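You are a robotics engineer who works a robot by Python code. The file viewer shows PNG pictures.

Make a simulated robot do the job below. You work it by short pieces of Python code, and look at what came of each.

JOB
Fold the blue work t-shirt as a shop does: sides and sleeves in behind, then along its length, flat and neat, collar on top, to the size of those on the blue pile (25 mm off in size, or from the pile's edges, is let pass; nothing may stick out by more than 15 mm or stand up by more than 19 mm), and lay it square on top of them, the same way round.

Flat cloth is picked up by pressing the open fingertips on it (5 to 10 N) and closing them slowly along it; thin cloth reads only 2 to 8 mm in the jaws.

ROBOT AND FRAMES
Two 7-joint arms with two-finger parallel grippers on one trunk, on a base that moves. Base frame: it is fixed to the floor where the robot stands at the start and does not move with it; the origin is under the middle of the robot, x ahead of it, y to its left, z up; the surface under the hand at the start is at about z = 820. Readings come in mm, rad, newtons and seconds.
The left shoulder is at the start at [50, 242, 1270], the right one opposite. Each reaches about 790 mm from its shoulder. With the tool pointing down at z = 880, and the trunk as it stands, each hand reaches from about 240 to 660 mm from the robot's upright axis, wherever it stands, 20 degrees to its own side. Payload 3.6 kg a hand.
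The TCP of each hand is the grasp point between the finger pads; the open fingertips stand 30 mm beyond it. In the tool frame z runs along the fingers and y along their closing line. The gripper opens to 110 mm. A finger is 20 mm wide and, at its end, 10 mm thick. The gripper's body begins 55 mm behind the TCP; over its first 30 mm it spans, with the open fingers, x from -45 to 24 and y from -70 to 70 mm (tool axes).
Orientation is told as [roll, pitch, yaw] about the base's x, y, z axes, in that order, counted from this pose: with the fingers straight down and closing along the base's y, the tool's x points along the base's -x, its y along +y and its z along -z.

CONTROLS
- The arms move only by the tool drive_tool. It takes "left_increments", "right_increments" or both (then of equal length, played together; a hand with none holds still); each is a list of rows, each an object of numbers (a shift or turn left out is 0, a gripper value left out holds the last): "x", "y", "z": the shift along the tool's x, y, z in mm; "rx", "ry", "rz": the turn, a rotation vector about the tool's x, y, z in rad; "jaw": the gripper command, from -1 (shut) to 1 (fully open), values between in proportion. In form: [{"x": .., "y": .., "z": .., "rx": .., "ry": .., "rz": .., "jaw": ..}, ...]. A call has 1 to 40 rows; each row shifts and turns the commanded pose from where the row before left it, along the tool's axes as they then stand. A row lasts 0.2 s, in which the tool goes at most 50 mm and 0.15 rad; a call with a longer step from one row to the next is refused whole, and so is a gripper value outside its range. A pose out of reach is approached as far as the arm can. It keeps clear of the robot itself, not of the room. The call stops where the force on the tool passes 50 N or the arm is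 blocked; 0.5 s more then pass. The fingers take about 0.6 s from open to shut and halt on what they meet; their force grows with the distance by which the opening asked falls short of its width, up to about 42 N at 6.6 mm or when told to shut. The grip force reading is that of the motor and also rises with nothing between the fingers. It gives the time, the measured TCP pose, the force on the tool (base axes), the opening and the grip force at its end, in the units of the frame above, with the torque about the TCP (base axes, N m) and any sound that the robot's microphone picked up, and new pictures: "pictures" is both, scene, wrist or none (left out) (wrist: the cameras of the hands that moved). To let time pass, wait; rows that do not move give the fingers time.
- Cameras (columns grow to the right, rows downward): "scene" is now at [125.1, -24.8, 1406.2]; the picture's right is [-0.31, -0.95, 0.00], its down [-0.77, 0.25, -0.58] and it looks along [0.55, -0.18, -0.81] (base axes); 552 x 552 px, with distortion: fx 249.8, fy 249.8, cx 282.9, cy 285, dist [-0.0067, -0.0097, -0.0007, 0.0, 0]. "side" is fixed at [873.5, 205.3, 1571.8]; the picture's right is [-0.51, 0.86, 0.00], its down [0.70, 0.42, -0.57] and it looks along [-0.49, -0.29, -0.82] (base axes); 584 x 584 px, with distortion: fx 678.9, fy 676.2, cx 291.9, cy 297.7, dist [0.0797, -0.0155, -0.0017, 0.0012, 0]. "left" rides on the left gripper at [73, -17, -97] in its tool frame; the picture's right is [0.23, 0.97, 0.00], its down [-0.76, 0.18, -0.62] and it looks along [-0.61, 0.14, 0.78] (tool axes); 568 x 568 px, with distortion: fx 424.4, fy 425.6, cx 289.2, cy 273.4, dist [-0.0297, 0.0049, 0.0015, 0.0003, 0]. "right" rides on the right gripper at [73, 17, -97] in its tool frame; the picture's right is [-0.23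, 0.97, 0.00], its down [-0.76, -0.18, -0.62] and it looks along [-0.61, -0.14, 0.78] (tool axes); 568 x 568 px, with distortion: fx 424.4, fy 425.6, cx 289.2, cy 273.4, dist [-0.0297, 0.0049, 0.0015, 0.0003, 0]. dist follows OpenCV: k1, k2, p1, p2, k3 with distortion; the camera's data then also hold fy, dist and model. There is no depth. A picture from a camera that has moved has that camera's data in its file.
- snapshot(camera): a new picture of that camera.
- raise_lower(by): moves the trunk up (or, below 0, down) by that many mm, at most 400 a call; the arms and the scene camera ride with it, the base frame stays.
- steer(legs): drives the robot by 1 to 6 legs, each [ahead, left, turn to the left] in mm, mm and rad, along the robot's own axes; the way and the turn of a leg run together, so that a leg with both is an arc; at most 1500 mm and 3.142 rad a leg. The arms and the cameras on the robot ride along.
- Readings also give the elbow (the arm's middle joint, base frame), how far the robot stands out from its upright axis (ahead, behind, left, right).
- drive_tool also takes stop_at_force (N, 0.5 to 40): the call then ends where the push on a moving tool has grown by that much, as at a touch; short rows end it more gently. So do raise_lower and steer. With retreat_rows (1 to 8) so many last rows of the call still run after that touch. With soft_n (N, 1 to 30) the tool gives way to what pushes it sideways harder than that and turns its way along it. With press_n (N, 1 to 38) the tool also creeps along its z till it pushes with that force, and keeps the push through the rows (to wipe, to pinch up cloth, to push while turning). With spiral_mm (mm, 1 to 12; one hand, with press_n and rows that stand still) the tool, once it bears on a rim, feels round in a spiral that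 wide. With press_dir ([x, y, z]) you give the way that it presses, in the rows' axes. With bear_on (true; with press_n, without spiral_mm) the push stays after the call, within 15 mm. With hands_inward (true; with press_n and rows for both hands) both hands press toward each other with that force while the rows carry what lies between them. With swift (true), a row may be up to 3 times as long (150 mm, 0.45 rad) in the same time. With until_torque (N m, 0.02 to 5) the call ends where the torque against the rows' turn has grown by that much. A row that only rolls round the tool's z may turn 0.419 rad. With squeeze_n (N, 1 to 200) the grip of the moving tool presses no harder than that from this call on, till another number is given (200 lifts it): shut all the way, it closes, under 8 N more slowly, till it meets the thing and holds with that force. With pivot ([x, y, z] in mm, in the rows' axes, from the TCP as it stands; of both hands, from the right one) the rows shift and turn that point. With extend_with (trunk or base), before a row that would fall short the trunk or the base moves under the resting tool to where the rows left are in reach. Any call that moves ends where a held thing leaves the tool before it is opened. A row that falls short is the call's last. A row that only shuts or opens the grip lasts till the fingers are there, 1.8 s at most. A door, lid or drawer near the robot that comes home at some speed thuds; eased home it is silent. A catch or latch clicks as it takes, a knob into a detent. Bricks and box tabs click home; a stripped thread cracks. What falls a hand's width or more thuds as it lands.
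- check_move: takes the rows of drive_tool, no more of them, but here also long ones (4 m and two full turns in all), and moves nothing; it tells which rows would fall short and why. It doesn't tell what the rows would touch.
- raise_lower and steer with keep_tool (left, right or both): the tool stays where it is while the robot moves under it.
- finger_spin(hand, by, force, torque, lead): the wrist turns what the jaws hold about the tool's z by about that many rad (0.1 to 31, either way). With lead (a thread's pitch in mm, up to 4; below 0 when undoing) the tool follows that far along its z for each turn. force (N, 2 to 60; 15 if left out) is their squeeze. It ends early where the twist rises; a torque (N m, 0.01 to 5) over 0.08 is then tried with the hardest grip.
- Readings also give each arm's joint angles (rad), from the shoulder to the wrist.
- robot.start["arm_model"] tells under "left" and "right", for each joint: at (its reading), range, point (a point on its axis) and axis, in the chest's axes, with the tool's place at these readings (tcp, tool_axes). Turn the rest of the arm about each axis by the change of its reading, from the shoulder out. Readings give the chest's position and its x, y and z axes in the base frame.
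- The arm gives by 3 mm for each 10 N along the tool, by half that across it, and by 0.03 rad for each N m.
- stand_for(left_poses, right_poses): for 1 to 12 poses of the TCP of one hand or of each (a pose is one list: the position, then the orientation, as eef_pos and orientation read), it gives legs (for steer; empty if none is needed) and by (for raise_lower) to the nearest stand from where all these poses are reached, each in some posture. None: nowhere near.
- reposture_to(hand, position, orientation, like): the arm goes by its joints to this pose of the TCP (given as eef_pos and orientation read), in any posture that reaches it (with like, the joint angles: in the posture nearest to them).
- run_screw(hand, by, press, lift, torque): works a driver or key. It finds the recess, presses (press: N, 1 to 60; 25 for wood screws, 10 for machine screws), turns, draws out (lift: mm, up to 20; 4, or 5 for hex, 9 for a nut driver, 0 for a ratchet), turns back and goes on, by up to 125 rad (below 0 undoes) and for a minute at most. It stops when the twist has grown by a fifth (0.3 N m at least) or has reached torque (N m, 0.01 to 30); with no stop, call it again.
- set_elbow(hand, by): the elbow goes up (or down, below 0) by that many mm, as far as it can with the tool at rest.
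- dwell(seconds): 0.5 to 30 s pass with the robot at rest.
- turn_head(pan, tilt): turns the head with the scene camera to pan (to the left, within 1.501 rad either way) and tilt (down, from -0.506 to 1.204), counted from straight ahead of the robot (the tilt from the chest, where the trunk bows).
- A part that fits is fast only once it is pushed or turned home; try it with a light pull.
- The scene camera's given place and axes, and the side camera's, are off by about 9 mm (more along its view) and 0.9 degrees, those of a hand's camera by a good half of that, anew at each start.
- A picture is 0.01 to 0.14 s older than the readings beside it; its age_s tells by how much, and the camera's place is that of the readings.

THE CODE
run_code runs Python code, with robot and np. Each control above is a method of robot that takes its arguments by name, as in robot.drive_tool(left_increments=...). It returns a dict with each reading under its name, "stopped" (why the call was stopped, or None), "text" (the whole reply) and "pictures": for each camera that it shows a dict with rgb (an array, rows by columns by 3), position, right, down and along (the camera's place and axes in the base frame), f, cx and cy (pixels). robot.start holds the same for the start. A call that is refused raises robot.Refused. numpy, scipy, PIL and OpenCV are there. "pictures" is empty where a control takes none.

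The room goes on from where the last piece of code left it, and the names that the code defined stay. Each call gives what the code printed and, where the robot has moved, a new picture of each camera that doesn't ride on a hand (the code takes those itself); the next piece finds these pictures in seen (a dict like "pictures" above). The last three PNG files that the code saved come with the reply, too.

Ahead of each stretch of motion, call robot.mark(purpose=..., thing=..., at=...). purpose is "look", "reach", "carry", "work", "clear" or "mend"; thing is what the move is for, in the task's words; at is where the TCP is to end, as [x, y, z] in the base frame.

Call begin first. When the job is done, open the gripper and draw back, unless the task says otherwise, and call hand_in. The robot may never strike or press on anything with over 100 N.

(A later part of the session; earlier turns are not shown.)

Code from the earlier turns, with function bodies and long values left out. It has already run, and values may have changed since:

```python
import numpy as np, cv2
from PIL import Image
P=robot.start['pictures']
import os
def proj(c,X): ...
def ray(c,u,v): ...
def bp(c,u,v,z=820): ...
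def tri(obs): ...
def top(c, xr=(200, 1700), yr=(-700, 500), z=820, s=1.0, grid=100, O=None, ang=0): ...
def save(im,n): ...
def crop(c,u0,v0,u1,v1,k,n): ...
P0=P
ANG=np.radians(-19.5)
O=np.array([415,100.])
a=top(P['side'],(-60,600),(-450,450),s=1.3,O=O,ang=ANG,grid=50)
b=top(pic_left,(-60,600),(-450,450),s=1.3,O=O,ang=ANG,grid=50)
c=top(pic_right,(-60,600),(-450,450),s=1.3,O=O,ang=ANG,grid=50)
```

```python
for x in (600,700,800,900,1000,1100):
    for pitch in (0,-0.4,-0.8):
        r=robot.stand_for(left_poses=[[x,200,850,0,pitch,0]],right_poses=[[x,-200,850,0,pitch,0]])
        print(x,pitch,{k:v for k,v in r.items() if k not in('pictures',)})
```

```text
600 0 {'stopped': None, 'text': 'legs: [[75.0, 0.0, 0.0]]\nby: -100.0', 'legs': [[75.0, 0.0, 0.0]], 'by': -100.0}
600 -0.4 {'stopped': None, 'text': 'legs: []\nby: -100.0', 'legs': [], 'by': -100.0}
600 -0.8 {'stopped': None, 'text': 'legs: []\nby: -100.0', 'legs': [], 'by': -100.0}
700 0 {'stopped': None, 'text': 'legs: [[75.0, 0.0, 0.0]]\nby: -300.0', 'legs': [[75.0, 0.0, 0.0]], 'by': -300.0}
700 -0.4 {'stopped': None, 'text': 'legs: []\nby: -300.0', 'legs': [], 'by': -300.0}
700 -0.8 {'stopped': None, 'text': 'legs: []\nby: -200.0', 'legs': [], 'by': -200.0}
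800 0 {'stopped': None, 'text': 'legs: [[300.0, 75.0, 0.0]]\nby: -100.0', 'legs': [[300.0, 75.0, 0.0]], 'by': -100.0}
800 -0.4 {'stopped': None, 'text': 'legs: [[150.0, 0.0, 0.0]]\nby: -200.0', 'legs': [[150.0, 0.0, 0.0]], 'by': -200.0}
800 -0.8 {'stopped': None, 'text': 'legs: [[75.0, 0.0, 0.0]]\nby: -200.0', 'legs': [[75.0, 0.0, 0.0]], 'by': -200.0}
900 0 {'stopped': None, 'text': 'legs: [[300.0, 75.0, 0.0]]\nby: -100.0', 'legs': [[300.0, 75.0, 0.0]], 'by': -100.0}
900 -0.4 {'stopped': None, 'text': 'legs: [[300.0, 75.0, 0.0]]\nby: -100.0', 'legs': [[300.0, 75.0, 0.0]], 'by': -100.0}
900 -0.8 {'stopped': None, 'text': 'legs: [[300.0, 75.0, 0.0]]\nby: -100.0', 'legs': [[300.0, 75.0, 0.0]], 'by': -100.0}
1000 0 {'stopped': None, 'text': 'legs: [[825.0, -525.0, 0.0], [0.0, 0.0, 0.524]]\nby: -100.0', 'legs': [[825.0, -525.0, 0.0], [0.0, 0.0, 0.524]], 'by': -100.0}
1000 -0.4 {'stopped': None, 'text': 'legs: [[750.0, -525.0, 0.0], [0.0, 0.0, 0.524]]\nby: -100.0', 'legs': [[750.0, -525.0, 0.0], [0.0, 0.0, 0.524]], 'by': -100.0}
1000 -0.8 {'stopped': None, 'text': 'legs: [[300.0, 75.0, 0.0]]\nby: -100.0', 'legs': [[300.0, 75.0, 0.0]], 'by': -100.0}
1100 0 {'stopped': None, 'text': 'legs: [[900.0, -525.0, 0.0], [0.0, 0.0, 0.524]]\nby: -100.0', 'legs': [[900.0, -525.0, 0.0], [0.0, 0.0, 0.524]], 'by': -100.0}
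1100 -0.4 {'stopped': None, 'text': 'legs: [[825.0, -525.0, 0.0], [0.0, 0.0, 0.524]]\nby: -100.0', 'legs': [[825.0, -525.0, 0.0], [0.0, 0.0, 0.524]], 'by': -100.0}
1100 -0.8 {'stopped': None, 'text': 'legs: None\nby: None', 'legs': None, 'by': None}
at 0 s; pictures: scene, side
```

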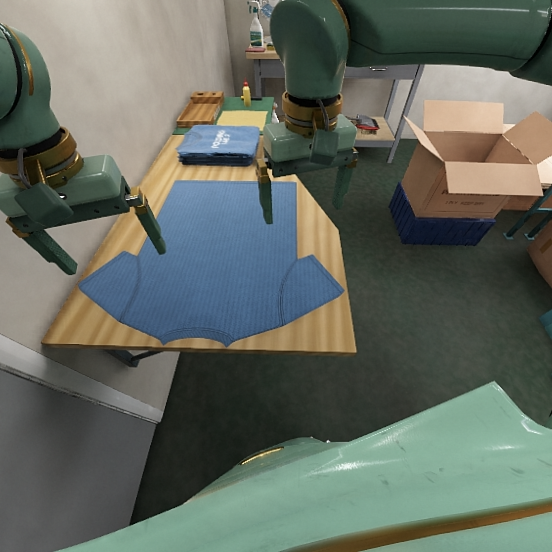

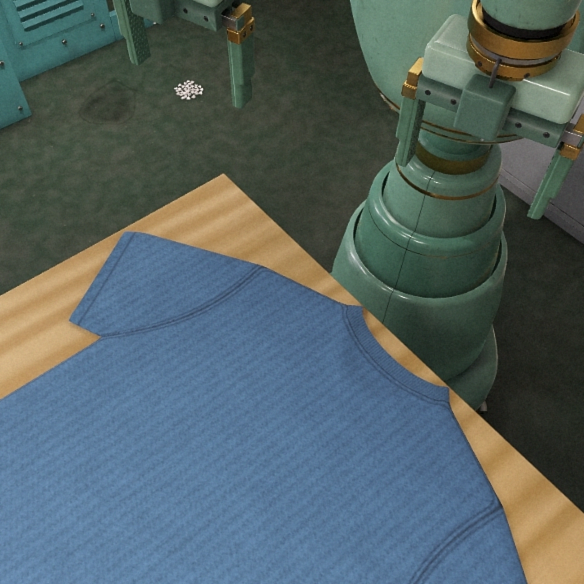

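```python
from scipy.spatial.transform import Rotation as Rot
R0=np.array([[-1,0,0],[0,1,0],[0,0,-1.]])
def Rof(o): return Rot.from_euler('xyz',o).as_matrix()@R0
def oof(R): return Rot.from_matrix(R@R0.T).as_euler('xyz')
S=robot.start
def row_to(p0,Ra,p1,Rb,jaw=None):
    d=Ra.T@(np.array(p1,float)-p0); rv=Rot.from_matrix(Ra.T@Rb).as_rotvec()
    r=dict(x=float(d[0]),y=float(d[1]),z=float(d[2]),rx=float(rv[0]),ry=float(rv[1]),rz=float(rv[2]))
    if jaw is not None: r['jaw']=float(jaw)
    return r
p0=np.array(S['right_eef_pos']);Ra=Rof(S['right_orientation'])
for z in (850,500):
  for x in (600,640,680,720,760,800,900):
    r=robot.check_move(right_increments=[row_to(p0,Ra,[x,-240,z],Rof([0,0,0]))])
    print(z,x,r['text'])
```

```text
850 600 right hand would fall short: row 1 (row 1: joint 7 at its end (1 is at the shoulder); short by 32.0 mm and 0.0 rad; another posture of the arm reaches the last pose; with extend_with the robot looks for a place from which the rows are in reach)
850 640 right hand would fall short: row 1 (row 1: joint 7 at its end (1 is at the shoulder); short by 88.0 mm and 0.0 rad; the last pose is in reach with the trunk moved by -150.0 mm; with extend_with the robot looks for a place from which the rows are in reach)
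850 680 right hand would fall short: row 1 (row 1: joint 7 at its end (1 is at the shoulder); short by 135.0 mm and 0.0 rad; the last pose is in reach with the trunk moved by -250.0 mm; with extend_with the robot looks for a place from which the rows are in reach)
850 720 right hand would fall short: row 1 (row 1: joint 7 at its end (1 is at the shoulder); short by 182.0 mm and 0.0 rad; the last pose is in reach with the trunk moved by -200.0 mm; with extend_with the robot looks for a place from which the rows are in reach)
850 760 right hand would fall short: row 1 (row 1: joint 7 at its end (1 is at the shoulder); short by 225.0 mm and 0.0 rad; the last pose is in reach with the trunk moved by -300.0 mm; with extend_with the robot looks for a place from which the rows are in reach)
850 800 right hand would fall short: row 1 (row 1: joint 7 at its end (1 is at the shoulder); short by 267.0 mm and 0.0 rad; no clear posture reaches the last pose from here; it does with the base 100.0 mm ahead and 0.0 to the left and the trunk moved by -300.0; with extend_with the robot looks for a place from which the rows are in reach)
850 900 right hand would fall short: row 1 (row 1: joint 7 at its end (1 is at the shoulder); short by 367.0 mm and 0.0 rad; no clear posture reaches the last pose from here; it does with the base 200.0 mm ahead and 0.0 to the left and the trunk moved by -300.0; with extend_with the robot looks for a place from which the rows are in reach)
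500 600 right hand would fall short: row 1 (row 1: joint 7 at its end (1 is at the shoulder); short by 256.0 mm and 0.0 rad; the last pose is in reach with the trunk moved by -300.0 mm; with extend_with the robot looks for a place from which the rows are in reach)
500 640 right hand would fall short: row 1 (row 1: joint 7 at its end (1 is at the shoulder); short by 294.0 mm and 0.0 rad; the last pose is in reach with the trunk moved by -300.0 mm; with extend_with the robot looks for a place from which the rows are in reach)
500 680 right hand would fall short: row 1 (row 1: joint 7 at its end (1 is at the shoulder); short by 328.0 mm and 0.0 rad; the last pose is in reach with the trunk moved by -350.0 mm; with extend_with the robot looks for a place from which the rows are in reach)
500 720 right hand would fall short: row 1 (row 1: joint 7 at its end (1 is at the shoulder); short by 366.0 mm and 0.0 rad; the last pose is in reach with the trunk moved by -350.0 mm; with extend_with the robot looks for a place from which the rows are in reach)
500 760 right hand would fall short: row 1 (row 1: joint 7 at its end (1 is at the shoulder); short by 400.0 mm and 0.0 rad; no clear posture reaches the last pose from here; it does with the base 200.0 mm ahead and 0.0 to the left and the trunk moved by -300.0; with extend_with the robot looks for a place from which the rows are in reach)
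500 800 right hand would fall short: row 1 (row 1: joint 7 at its end (1 is at the shoulder); short by 436.0 mm and 0.0 rad; no clear posture reaches the last pose from here; it does with the base 200.0 mm ahead and 0.0 to the left and the trunk moved by -300.0; with extend_with the robot looks for a place from which the rows are in reach)
500 900 right hand would fall short: row 1 (row 1: joint 7 at its end (1 is at the shoulder); short by 527.0 mm and 0.0 rad; no clear posture reaches the last pose from here; it does with the base 300.0 mm ahead and 0.0 to the left and the trunk moved by -300.0; with extend_with the robot looks for a place from which the rows are in reach)
at 0 s; pictures: scene, side
```

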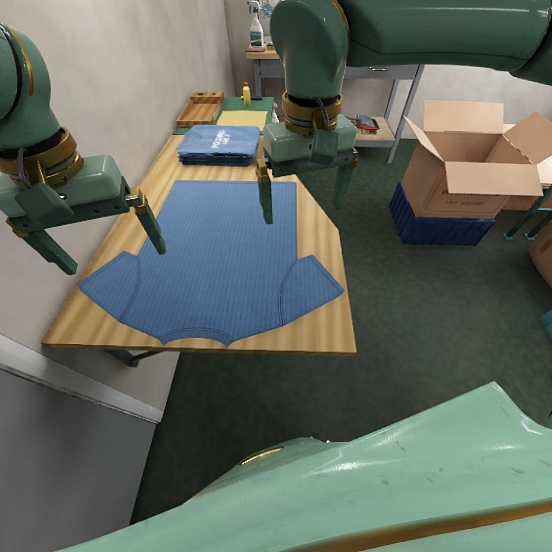

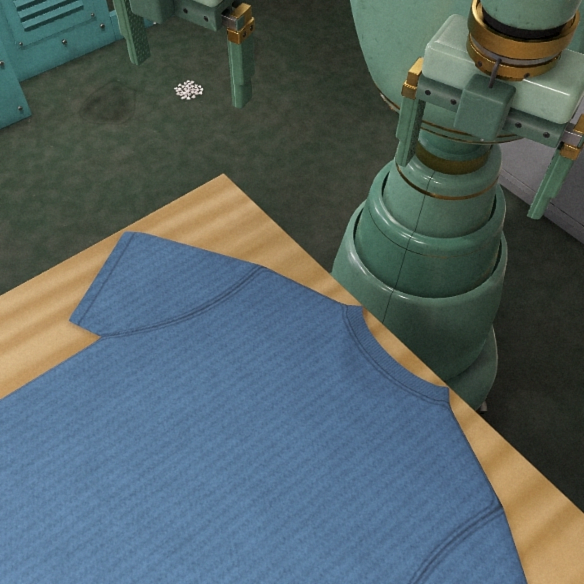

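```python
c=P['side']; k=3
im=cv2.resize(np.ascontiguousarray(c['rgb']),None,fx=k,fy=k,interpolation=cv2.INTER_CUBIC)
def pl(im,c,pts,col,k):
    uv=(proj(c,np.array(pts))+0.5)*k
    uv=uv[~np.isnan(uv[:,0])]
    cv2.polylines(im,[uv.astype(np.int32)],False,col,1)
    return uv
th=np.linspace(0,2*np.pi,60)
for z in range(0,1300,100):
    uv=pl(im,c,[[3+100*np.cos(t),2+100*np.sin(t),z] for t in th],(255,255,0),k)
    cv2.putText(im,str(z),tuple(uv[0].astype(int)),0,0.6,(255,0,0),2)
save(im[0:1400,800:],'c.png')
```

```text
at 0 s; pictures: c.png
```

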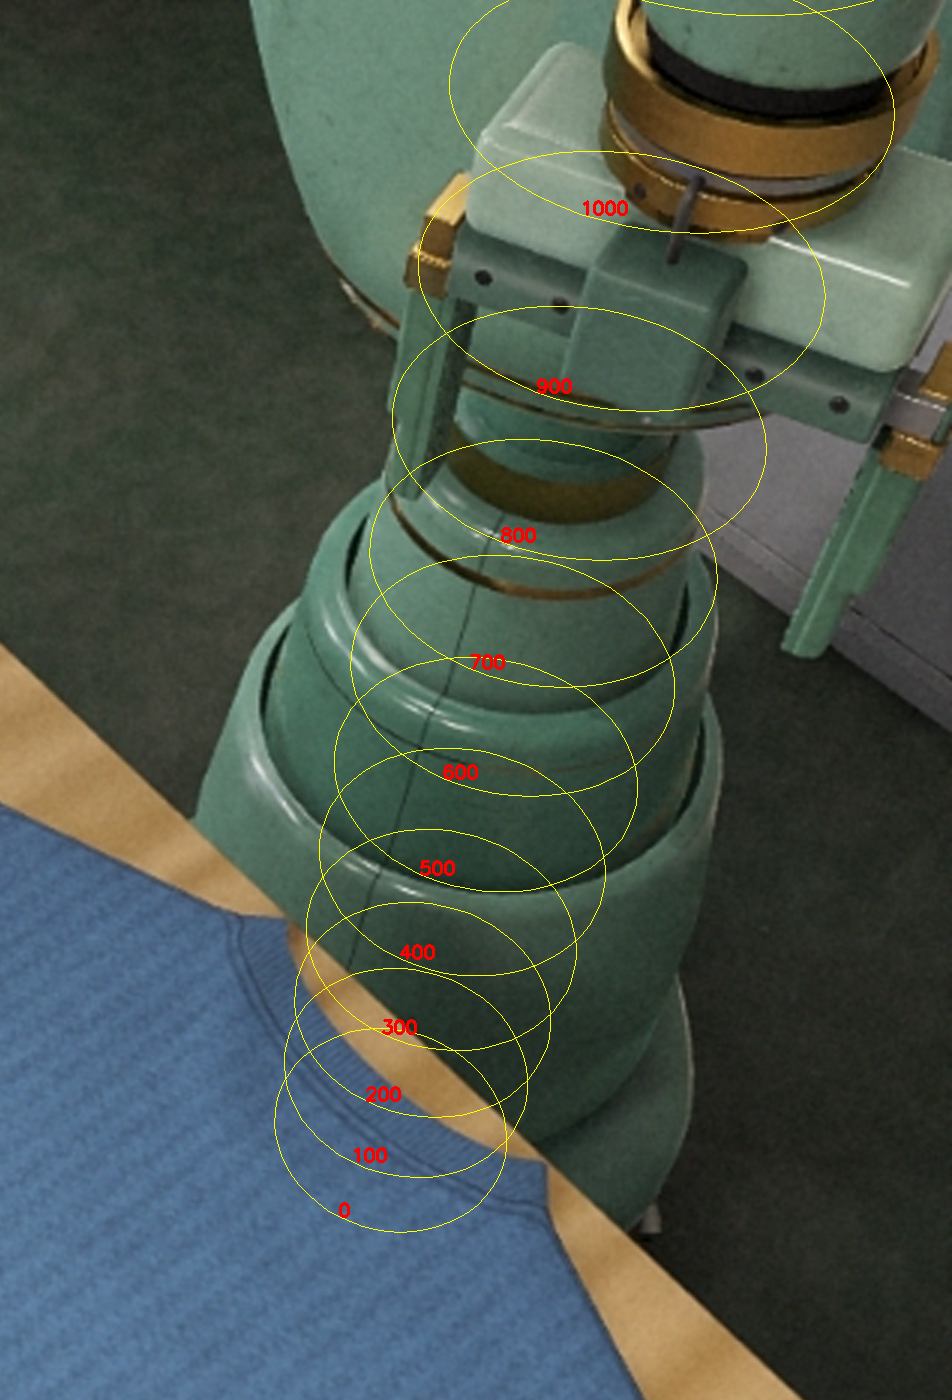

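```python
import re,time
t0=time.time()
for z in (850,1100):
  out=[]
  for x in range(610,830,15):
    res=[]
    for yaw in (-0.8,-1.6):
        r=robot.check_move(right_increments=[row_to(p0,Ra,[x,-240,z],Rof([0,0,yaw]))])
        m=re.search(r'in reach with the trunk moved by (-?[\d.]+)',r['text'])
        res.append(m.group(1) if m else ('base' if 'base' in r['text'] else ('post' if 'another posture' in r['text'] else r['text'][:20])))
    out.append((x,res))
  print(z,out)
print(time.time()-t0)
U=np.array([np.cos(ANG),np.sin(ANG)]);V=np.array([-np.sin(ANG),np.cos(ANG)])
def toT(p): d=np.asarray(p)[:2]-O; return np.array([d@U,d@V])
def frT(u,v,z): q=O+u*U+v*V; return np.array([q[0],q[1],z])
for n,(a,b) in dict(crate1=(1205,730),crate2=(1430,737),crate3=(1170,620),teal=(1525,712),teal2=(1590,714),brown=(1650,860),teal3=(1625,965),leg=(1168,487),wall=(535,1065)).items():
    print(n,toT(bp(P['scene'],a/3,b/3,0)).round())
for n,(a,b) in dict(lock=(30,117),lock2=(115,45),white=(188,90)).items():
    print(n,toT(bp(P['side'],a,b,0)).round())
print(toT([3,2]))
```

```text
850 [(610, ['every row is in reac', 'every row is in reac']), (625, ['-100.0', '-150.0']), (640, ['-150.0', '-150.0']), (655, ['-200.0', '-200.0']), (670, ['-200.0', '-200.0']), (685, ['-250.0', '-250.0']), (700, ['-300.0', '-300.0']), (715, ['-300.0', '-300.0']), (730, ['-350.0', '-350.0']), (745, ['-300.0', '-300.0']), (760, ['-300.0', '-300.0']), (775, ['-350.0', '-350.0']), (790, ['base', 'base']), (805, ['base', 'base']), (820, ['base', 'base'])]
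1100 [(610, ['every row is in reac', 'every row is in reac']), (625, ['every row is in reac', 'every row is in reac']), (640, ['every row is in reac', 'every row is in reac']), (655, ['every row is in reac', 'every row is in reac']), (670, ['-100.0', '-100.0']), (685, ['base', 'base']), (700, ['base', 'base']), (715, ['base', 'base']), (730, ['base', 'base']), (745, ['base', 'base']), (760, ['base', 'base']), (775, ['base', 'base']), (790, ['base', 'base']), (805, ['base', 'base']), (820, ['base', 'base'])]
8.984371900558472
crate1 [ 1200. -1112.]
crate2 [ 1192. -1702.]
crate3 [ 1658. -1123.]
teal [ 1296. -2008.]
teal2 [ 1295. -2190.]
brown [  806. -2067.]
teal3 [  527. -1846.]
leg [ 2418. -1287.]
wall [260. 403.]
lock [  -97. -1743.]
lock2 [ -532. -1909.]
white [ -596. -1526.]
[-355.65522213 -229.90729213]
at 0 s; pictures: scene, side
```

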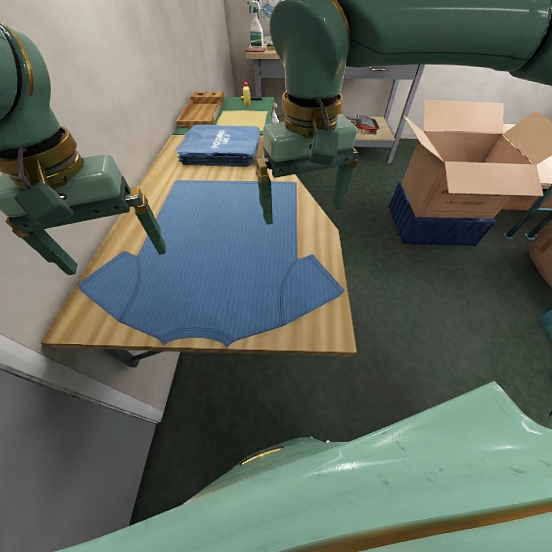

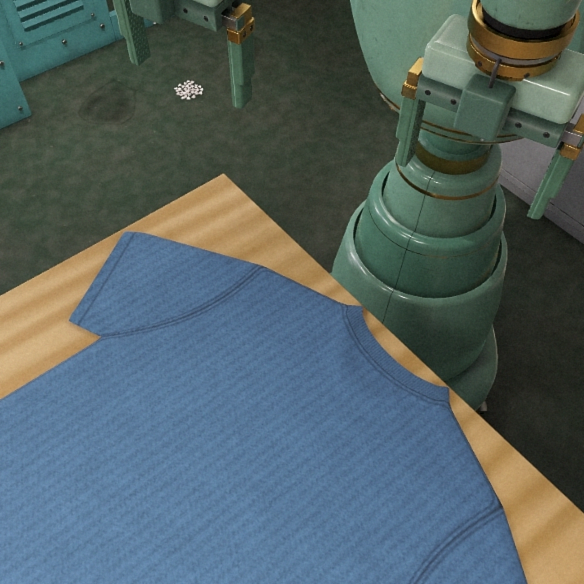

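```python
def tipbox(p,R,gap):
    out=[]
    for s in (-1,1):
        q=[(10,s*gap/2,30),(-10,s*gap/2,30),(-10,s*(gap/2+10),30),(10,s*(gap/2+10),30),(10,s*gap/2,30),(10,s*gap/2,-20)]
        out.append([p+R@np.array(a,float) for a in q])
    return out
def ovl(c,St,k=3,hands=('left','right')):
    im=cv2.resize(np.ascontiguousarray(c['rgb']),None,fx=k,fy=k,interpolation=cv2.INTER_CUBIC)
    for h in hands:
        for q in tipbox(np.array(St[h+'_eef_pos']),Rof(St[h+'_orientation']),St[h+'_finger_gap']):
            pl(im,c,q,(255,255,0),k)
    return im
a=ovl(pic_left,S,2,('left',))[200:700]; b=ovl(pic_right,S,2,('right',))[200:700]
save(np.vstack([a,b]),'t1.png')
save(ovl(P['scene'],S,4)[700:1200,100:1500],'t2.png')
save(ovl(P['side'],S,3)[0:750,300:],'t3.png')
```

```text
at 0 s; pictures: t1.png, t2.png, t3.png
```

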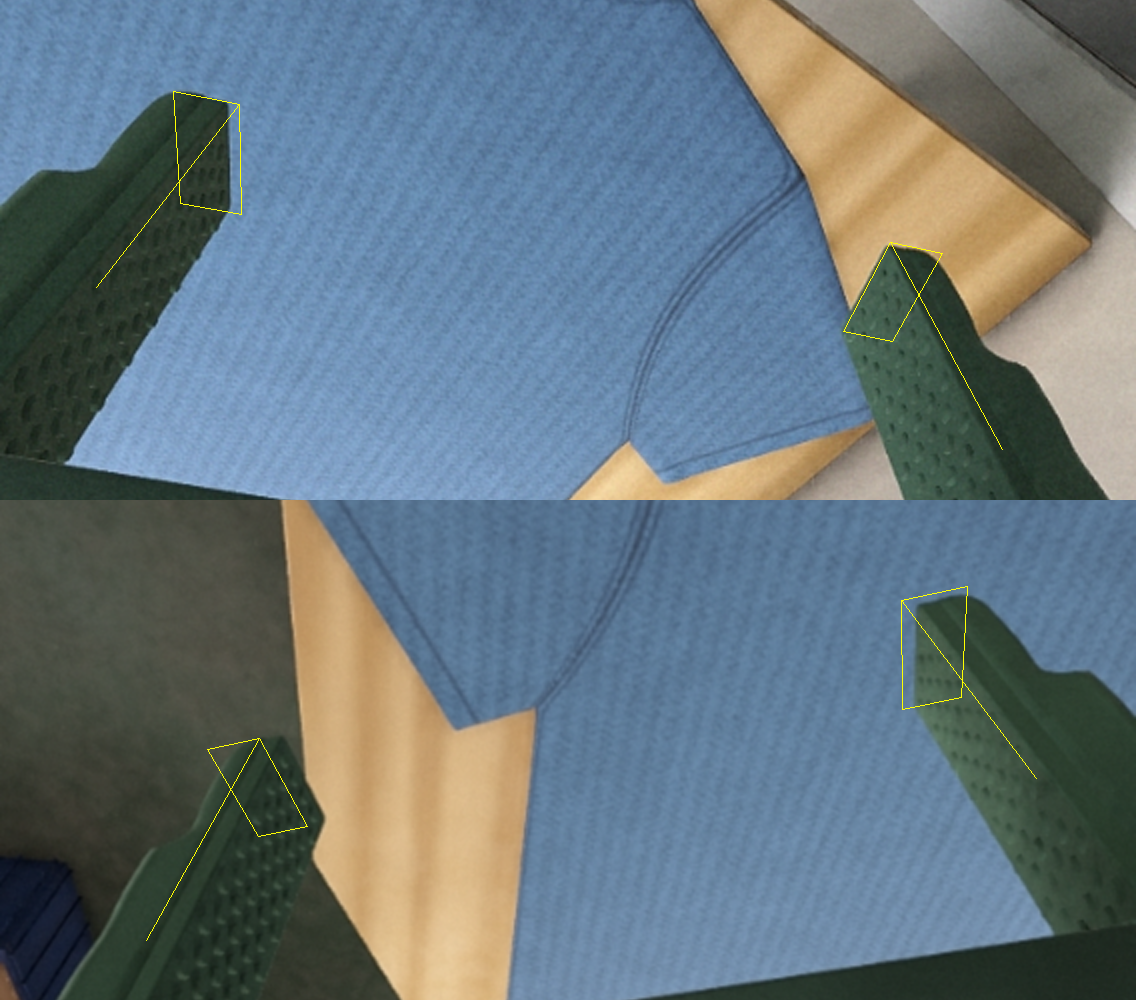

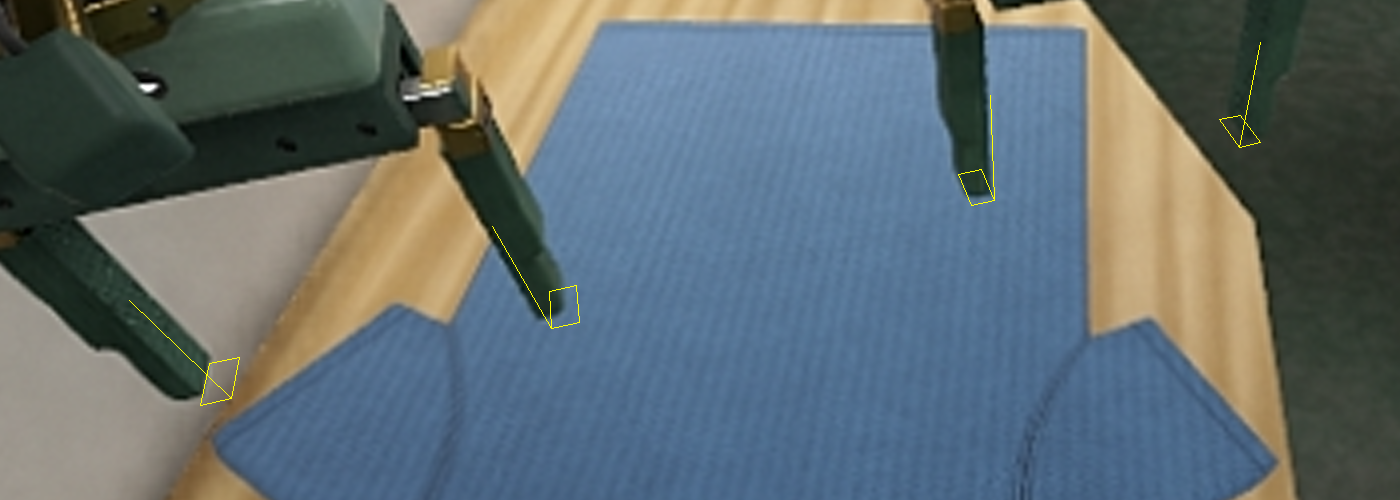

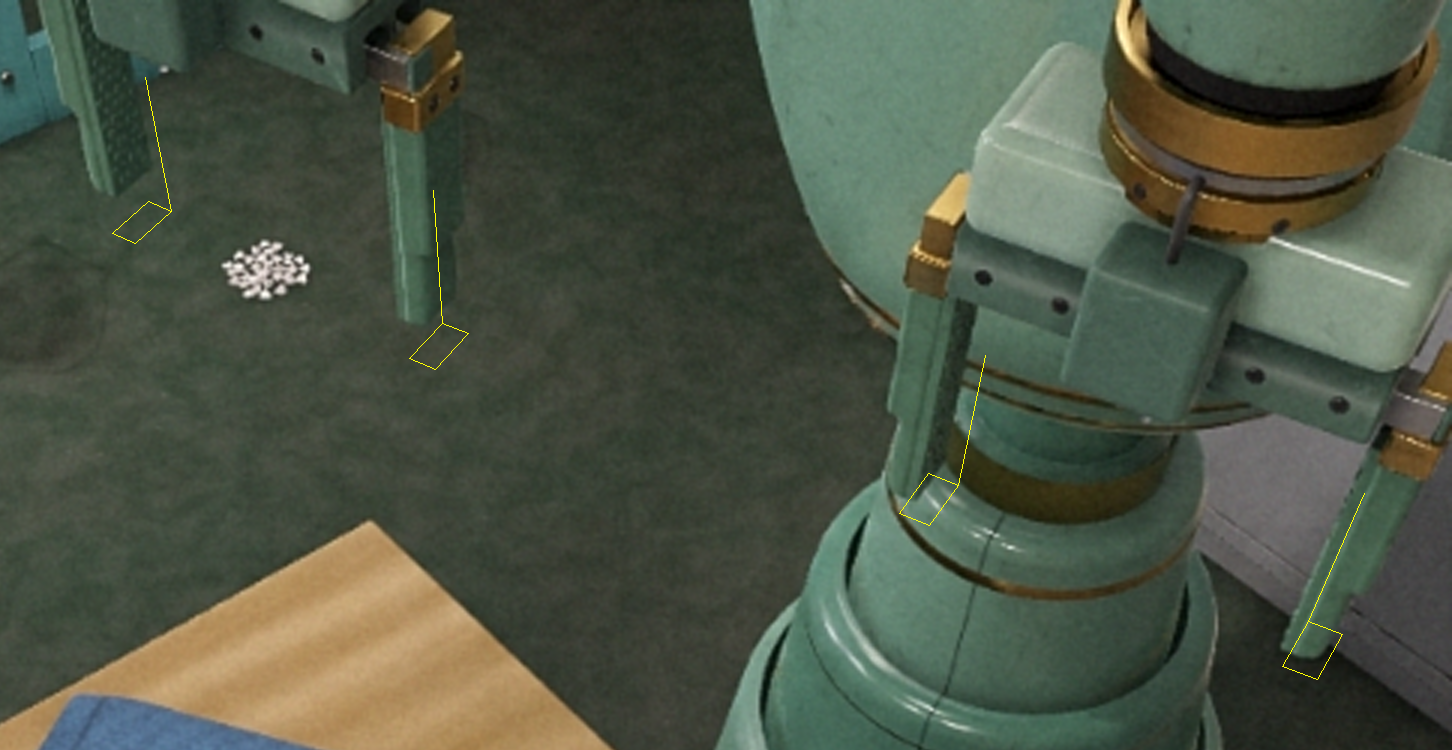

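```python
from scipy.optimize import least_squares
def corr(c,x):
    B=np.stack([c['right'],c['down'],c['along']],1)
    u_,s_,vt=np.linalg.svd(B);B=u_@vt
    B2=B@Rot.from_rotvec(x[3:6]).as_matrix()
    d=dict(c); d['position']=c['position']+B@x[:3]; d['right'],d['down'],d['along']=B2.T
    return d
cams=dict(scene=P['scene'],side=P['side'],left=pic_left,right=pic_right)
L=dict(scene=dict(cl=(-3.6,87.3),cr=(-3.6,-69),sl=(58,221),sr=(56.4,-204.5),tr=(173.6,-378),br=(310,-293.6),ar=(289,-245.5),tl=(174.5,395.5),bl=(310,311),al=(288,259),hl=(709,257),hr=(708,-243.6),Tr=(-8,-386),Tl=(-6,400),Tc=(424.5,-388)),
 side=dict(cl=(.8,73),cr=(-2.3,-83),sl=(62.3,209),sr=(59.2,-224),tr=(173,-397.7),br=(310,-312),ar=(291.5,-264),Tr=(-7,-403)),
 left=dict(cl=(-1.5,80.8),sl=(59.2,213),bl=(310,297),al=(286,247),Tl=(.8,392)),
 right=dict(tr=(171.5,-372),br=(305,-291),ar=(286,-245)))
names=list(L['scene'])
obs=[(cn,n,proj(cams[cn],frT(*uv,820))) for cn in L for n,uv in L[cn].items()]
tp={h:(np.array(S[h+'_eef_pos']),Rof(S[h+'_orientation'])) for h in('left','right')}
fo=[]
for h,lst in dict(left=[((10,-55),(229,303)),((-10,-55),(231,408)),((10,55),(888,446)),((-10,55),(843,535))],right=[((10,-55),(281,436)),((-10,-55),(325,519)),((10,55),(917,306)),((-10,55),(915,405))]).items():
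    for (x,y),uv in lst: fo.append((h,h,np.array([x,y,30.]),np.array(uv)/2-.5,1.5))
for cn,k,lst in (('scene',4,[('left',60,(-24,-4)),('left',-60,(-13,-9)),('right',60,(-3,-8)),('right',-60,(0,-8))]),('side',3,[('right',-60,(-22,-48)),('right',60,(-12,-47)),('left',-60,(-12,-27)),('left',60,(0,-21))])):
    for h,y,sh in lst:
        q=np.array([0,y,30.]); fo.append((cn,h,q,proj(cams[cn],tp[h][0]+tp[h][1]@q)+np.array(sh)/k,1.3))
cn_=list(cams)
def unpack(x):
    C={n:x[6*i:6*i+6] for i,n in enumerate(cn_)}; H=dict(left=x[24:27],right=x[27:30]); zt=x[30]
    return C,H,zt,x[31:].reshape(-1,2)
def res(x):
    C,H,zt,Q=unpack(x); r=[]
    cc={n:corr(cams[n],C[n]) for n in cn_}
    for h in H: cc[h]['position']=cc[h]['position']+H[h]
    for n in cn_:
        sp,sa=(6,0.01) if n in('scene','side') else (3,0.006)
        r+=list(C[n][:3]/sp)+list(C[n][3:]/sa)
    for h in H: r+=list(H[h]/2.5)
    r.append((zt-820)/4)
    for cn,n,uv in obs: r+=list((proj(cc[cn],frT(*Q[names.index(n)],zt))-uv)/(0.6 if cn=='scene' else 1.0))
    for cn,h,q,uv,sg in fo: r+=list((proj(cc[cn],tp[h][0]+H[h]+tp[h][1]@q)-uv)/sg)
    return np.array(r)
x0=np.r_[np.zeros(30),820,np.array([L['scene'][n] for n in names]).ravel()]
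sol=least_squares(res,x0,x_scale='jac')
CC,HH,zt,Q=unpack(sol.x)
np.set_printoptions(precision=3,suppress=True,linewidth=150)
print(sol.cost,CC,HH,zt); print(dict(zip(names,Q.round(1).tolist()))); print(np.abs(res(sol.x)).max())
```

```text
17.323511029345024 {'scene': array([-0.691,  0.194,  6.943, -0.001,  0.005,  0.004]), 'side': array([-1.43 ,  3.552,  8.833, -0.006,  0.01 , -0.004]), 'left': array([ 0.79 , -0.436,  1.669, -0.001,  0.002, -0.007]), 'right': array([-2.889,  0.555, -2.302, -0.001, -0.   , -0.004])} {'left': array([1.553, 0.671, 0.841]), 'right': array([-2.038, -0.172,  2.564])} 817.9653874277084
{'cl': [0.5, 82.8], 'cr': [-1.4, -71.6], 'sl': [61.2, 216.1], 'sr': [59.0, -208.2], 'tr': [172.3, -378.9], 'br': [307.3, -295.9], 'ar': [288.3, -249.0], 'tl': [178.2, 387.7], 'bl': [312.0, 302.5], 'al': [288.9, 251.6], 'hl': [706.9, 246.8], 'hr': [704.0, -249.3], 'Tr': [-6.5, -385.9], 'Tl': [0.4, 394.2], 'Tc': [422.2, -391.0]}
1.553450455234535
at 0 s; pictures: none, as the robot has not moved
```

```python
O=frT(-0.5,5.0,0)[:2]; ANG=np.radians(-19.9)
U=np.array([np.cos(ANG),np.sin(ANG)]);V=np.array([-np.sin(ANG),np.cos(ANG)])
ZT=819.
def cal(pics,n): return corr(pics[n],CC[n])
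def snap(n): return corr(robot.snapshot(camera=n)['pictures'][n],CC[n])
def ttop(c,ur,vr,z=None,s=1.3,grid=50): return top(c,ur,vr,z=ZT if z is None else z,s=s,grid=grid,O=O,ang=ANG)
AM=S['arm_model']
def fk(h,q):
    m=AM[h];R=np.eye(3);t=np.zeros(3);pts=[]
    for i in range(7):
        a=np.array(m['axis'][i]);a/=np.linalg.norm(a);p=np.array(m['point'][i])
        pts.append(R@p+t)
        Ri=Rot.from_rotvec(a*(q[i]-m['at'][i])).as_matrix()
        t=t+R@(p-Ri@p);R=R@Ri
    return R@np.array(m['tcp'])+t,R@np.array(m['tool_axes']).T,np.array(pts)
def chest(u,v,hdeg,dz,pitch=0.083,fx=27):
    a=ANG+np.radians(hdeg); Rz=Rot.from_euler('z',a).as_matrix()
    return frT(u,v,1271.4+dz)+Rz@np.array([fx,0,0]),Rz@Rot.from_euler('y',pitch).as_matrix()
def ik(h,ch,p,R,q0,w=0.02):
    cp,cR=ch; pc=cR.T@(p-cp); Rc=cR.T@R; rg=np.array(AM[h]['range'])
    q0=np.clip(q0,rg[:,0]+.02,rg[:,1]-.02)
    def f(q):
        a,b,_=fk(h,q); return np.r_[(a-pc)/100,Rot.from_matrix(b.T@Rc).as_rotvec()*2,w*(q-q0)]
    s=least_squares(f,q0,bounds=(rg[:,0]+.01,rg[:,1]-.01))
    a,b,pts=fk(h,s.x)
    return s.x,np.linalg.norm(a-pc),np.linalg.norm(Rot.from_matrix(b.T@Rc).as_rotvec()),(cR@pts.T).T+cp
def RT(yawdeg,lean=(0,0)):
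    # yaw in the table frame (0: closing along v); lean: fingers point toward (u,v) by so many degrees
    R=Rof([0,0,ANG+np.radians(yawdeg)])
    l=np.radians(np.array(lean,float)); d=l[0]*U+l[1]*V
    return Rot.from_rotvec([d[1],-d[0],0]).as_matrix()@R
def tipT(u,v,hgt,R): return frT(u,v,ZT+hgt)-30*R[:,2]
def trial(h,ch,poses,q0=None,n=6):
    q=np.array(AM[h]['at']) if q0 is None else np.array(q0)
    cp,cR=ch; a,b,_=fk(h,q); p=cR@a+cp; R=cR@b
    for (p1,R1) in poses:
        rv=Rot.from_matrix(R.T@R1).as_rotvec(); worst=0
        for s in np.linspace(0,1,n+1)[1:]:
            q,e,er,pts=ik(h,ch,p+(p1-p)*s,R@Rot.from_rotvec(rv*s).as_matrix(),q); worst=max(worst,e)
        p,R=p1,R1
        print(h,toT(p).round(),round(p[2]),'q',q.round(2),'err',round(worst,1),round(er,3),'elbow',toT(pts[3]).round(),round(pts[3][2]))
    return q
print(RT(0,(0,20))[:,2]@np.r_[V,0])
ch=chest(640,-625,90,-100)
R=RT(0)
trial('left',ch,[(tipT(205,-332,0,R),R),(tipT(205,-425,20,R),R),(tipT(205,-246,170,R),R),(tipT(205,-70,10,R),R)])
trial('right',ch,[(tipT(686,-220,0,R),R),(tipT(686,-312,20,R),R),(tipT(686,-246,60,R),R),(tipT(686,-180,10,R),R)])
```

```text
0.3420201433256686
left [ 205. -332.] 849 q [ 1.19  1.61 -1.6   2.14  1.69 -1.36 -0.6 ] err 0.0 0.0 elbow [  85. -565.] 1162
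left [ 205. -425.] 869 q [ 1.16  1.92 -1.67  2.41  1.59 -1.26 -0.65] err 0.0 0.0 elbow [  95. -650.] 1205
left [ 205. -246.] 1019 q [ 1.45  1.44 -1.22  1.94  2.33 -2.13 -0.33] err 0.0 0.0 elbow [  93. -509.] 1166
left [205. -70.] 859 q [ 1.26  0.8  -1.23  0.98  1.86 -1.76 -0.89] err 0.0 0.0 elbow [ 193. -357.] 1088
right [ 686. -220.] 849 q [ 1.4   0.35 -1.69  1.75 -2.36  1.7  -0.65] err 0.0 0.0 elbow [ 963. -287.] 1091
right [ 686. -312.] 869 q [ 1.4   0.39 -1.71  2.1  -2.46  1.8  -0.39] err 0.0 0.0 elbow [ 973. -290.] 1090
right [ 686. -246.] 909 q [ 1.5   0.39 -1.64  1.92 -2.32  1.82 -0.6 ] err 0.0 0.0 elbow [ 972. -282.] 1123
right [ 686. -180.] 859 q [ 1.43  0.32 -1.67  1.6  -2.31  1.7  -0.78] err 0.0 0.0 elbow [ 952. -282.] 1100
at 0 s; pictures: none, as the robot has not moved
```

```python
ST=dict(S)
def upd(r):
    ST.update({k:v for k,v in r.items() if k not in('pictures','text')}); return r
def rpose():
    x,y,h=ST['robot x, y, heading']; return toT([x,y]),h-ANG
def arc_leg(p,h,p1,h1):
    d=np.array(p1,float)-p; dh=h1-h; hm=h+dh/2
    k=1 if abs(dh)<1e-6 else (dh/2)/np.sin(dh/2)
    return [float(k*(d[0]*np.cos(hm)+d[1]*np.sin(hm))),float(k*(-d[0]*np.sin(hm)+d[1]*np.cos(hm))),float(dh)]
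p,h=rpose(); print(p,np.degrees(h))
legs=[arc_leg(p,h,(100,-690),np.pi/2),arc_leg(np.array([100,-690.]),np.pi/2,(640,-630),np.pi/2)]
print(legs)
robot.mark(purpose='reach',thing='blue work t-shirt',at=frT(205,-332,850).tolist())
r=upd(robot.steer(legs=legs)); print(r['text']); print(rpose())
```

```text
[-353.345 -237.535] 19.842704220486915
[[-116.91190514085753, -672.2496016000198, 1.224475805648025], [60.000000000000036, -540.0, 0.0]]
time: 7.8
left_eef_pos: [831.3, -260.7, 1160.1]
left_orientation: [0.0, 0.003, 1.216]
left_force: [0.1, -0.2, 0.1]
left_torque: [0.01, 0.01, -0.02]
left_finger_gap: 109.9
left_grip_force: 0.1
left_joint angles: [1.874, 0.588, -1.587, 1.868, 2.435, -1.984, 1.93]
left_elbow: [544.1, -272.0, 1330.2]
right_eef_pos: [1106.5, -342.1, 1159.6]
right_orientation: [0.0, 0.002, 1.224]
right_force: [-0.2, 0.0, 0.0]
right_torque: [0.0, -0.02, 0.0]
right_finger_gap: 109.9
right_grip_force: 0.0
right_joint angles: [2.016, 0.668, -1.782, 1.84, -1.869, 1.834, -2.587]
right_elbow: [1290.9, -566.1, 1357.9]
trunk travel left (down, up): [-385.0, 378.0]
robot x, y, heading: [800.9, -704.1, 1.225]
stands out: [500.0, 300.0, 450.0, 480.0]
chest position: [811.5, -676.1, 1271.4]
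chest axes: [[0.3392, 0.9371, -0.0824], [-0.9403, 0.3404, -0.0006], [0.0275, 0.0777, 0.9966]]
head pan, tilt: [-0.314, 0.949]
cut short: leg 1
(array([ 637.091, -629.73 ]), np.float64(1.5723205211468716))
at 8 s; pictures: scene, side
```

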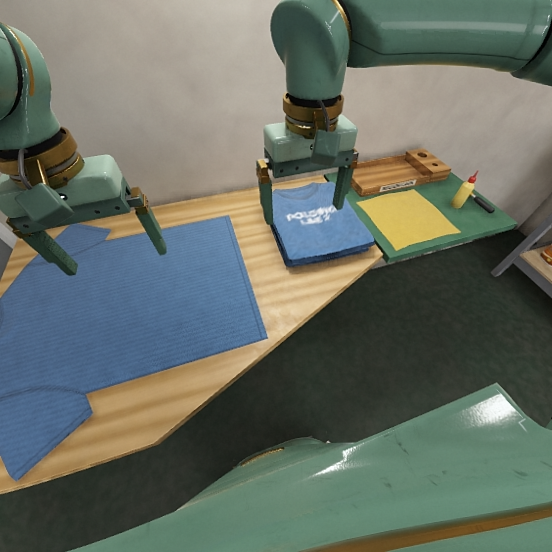

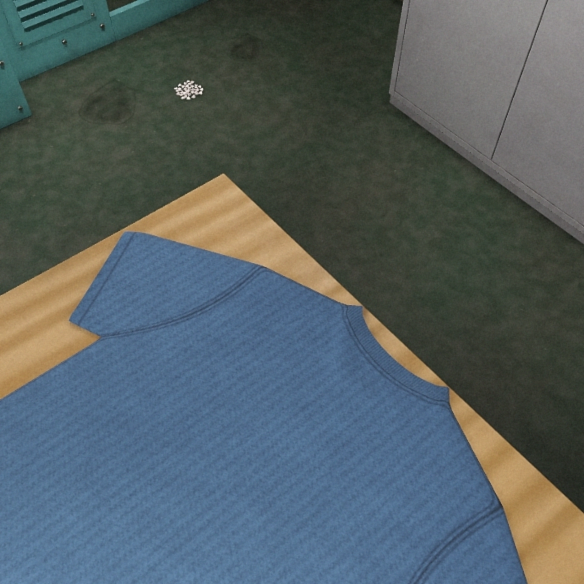

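```python
sc1=cal(seen,'scene'); l1=snap('left'); r1=snap('right')
save(ttop(sc1,(-60,1250),(-480,450),s=1.1),'t1.png')
crop(sc1,255,160,395,285,9,'t2.png')
save(np.hstack([l1['rgb'],r1['rgb']]),'t3.png')
```

```text
at 8 s; pictures: t1.png, t2.png, t3.png
```

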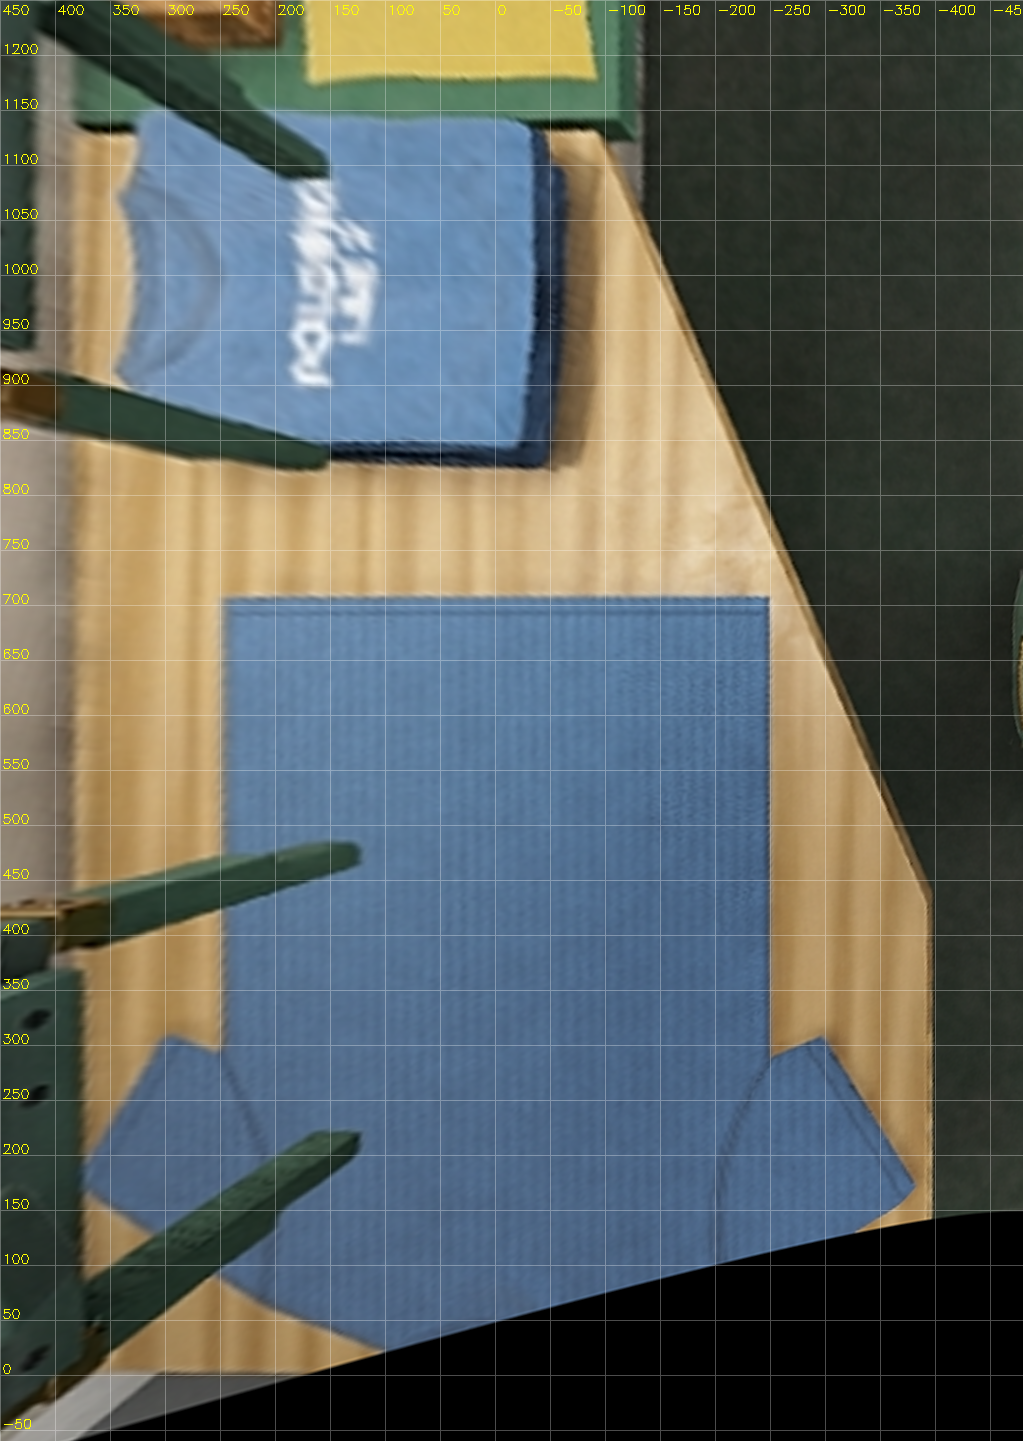

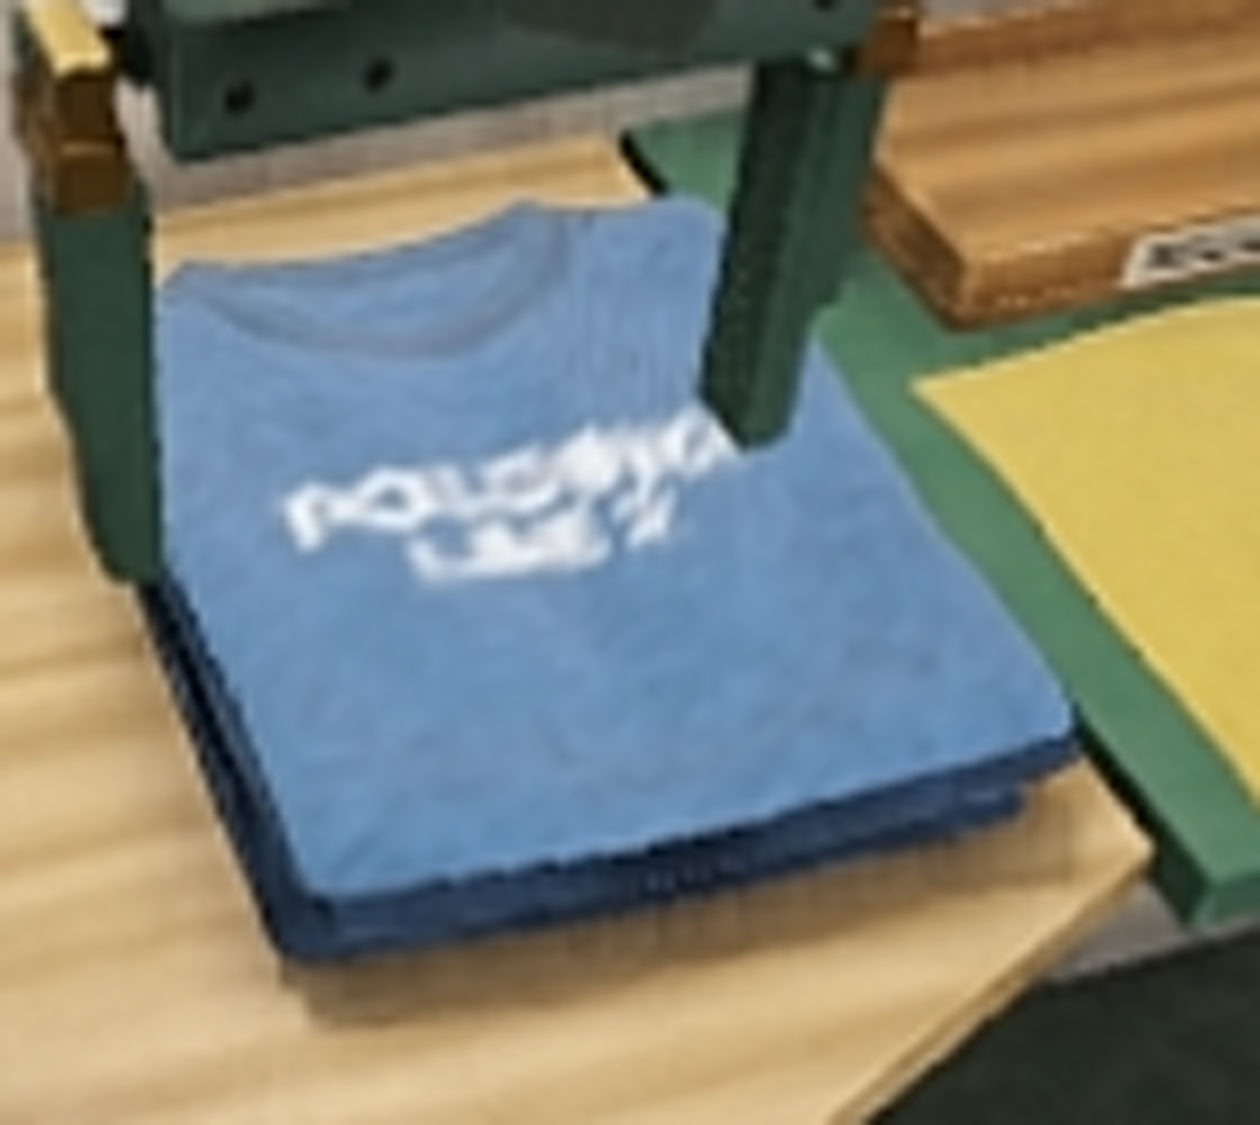

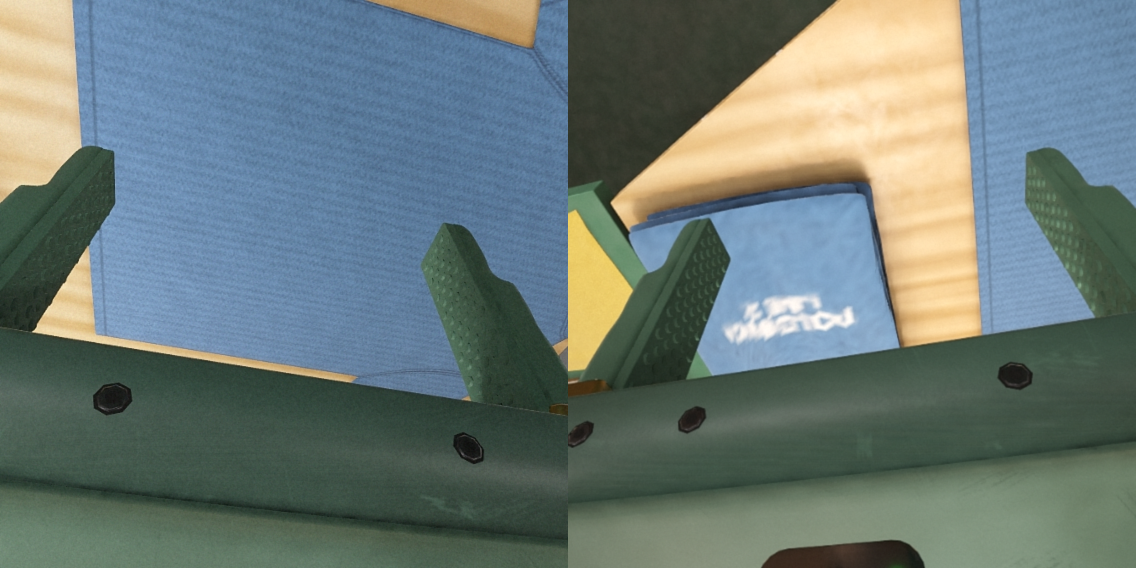

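```python
sc0=cal(P0,'scene')
def g(c,z,ur,vr): return cv2.GaussianBlur(cv2.cvtColor(ttop(c,ur,vr,z=z,s=1,grid=0),cv2.COLOR_RGB2GRAY).astype(float),(0,0),2)
for z in range(845,880,3):
    a=g(sc0,z,(870,1040),(60,170));b=g(sc1,z,(870,1040),(60,170));c=g(r1,z,(870,1040),(60,170))
    print(z,round(np.corrcoef(a.ravel(),b.ravel())[0,1],3),round(np.corrcoef(a.ravel(),c.ravel())[0,1],3),round(np.corrcoef(c.ravel(),b.ravel())[0,1],3))
save(np.hstack([ttop(c,(780,1160),(-110,340),z=864,s=1.4) for c in (sc0,sc1,r1)]),'t1.png')
```

```text
845 0.346 0.438 0.856
848 0.36 0.476 0.885
851 0.388 0.505 0.912
854 0.45 0.548 0.936
857 0.532 0.609 0.955
860 0.638 0.696 0.971
863 0.756 0.798 0.982
866 0.818 0.854 0.988
869 0.776 0.809 0.99
872 0.722 0.743 0.987
875 0.73 0.739 0.981
878 0.725 0.74 0.969
at 8 s; pictures: t1.png
```

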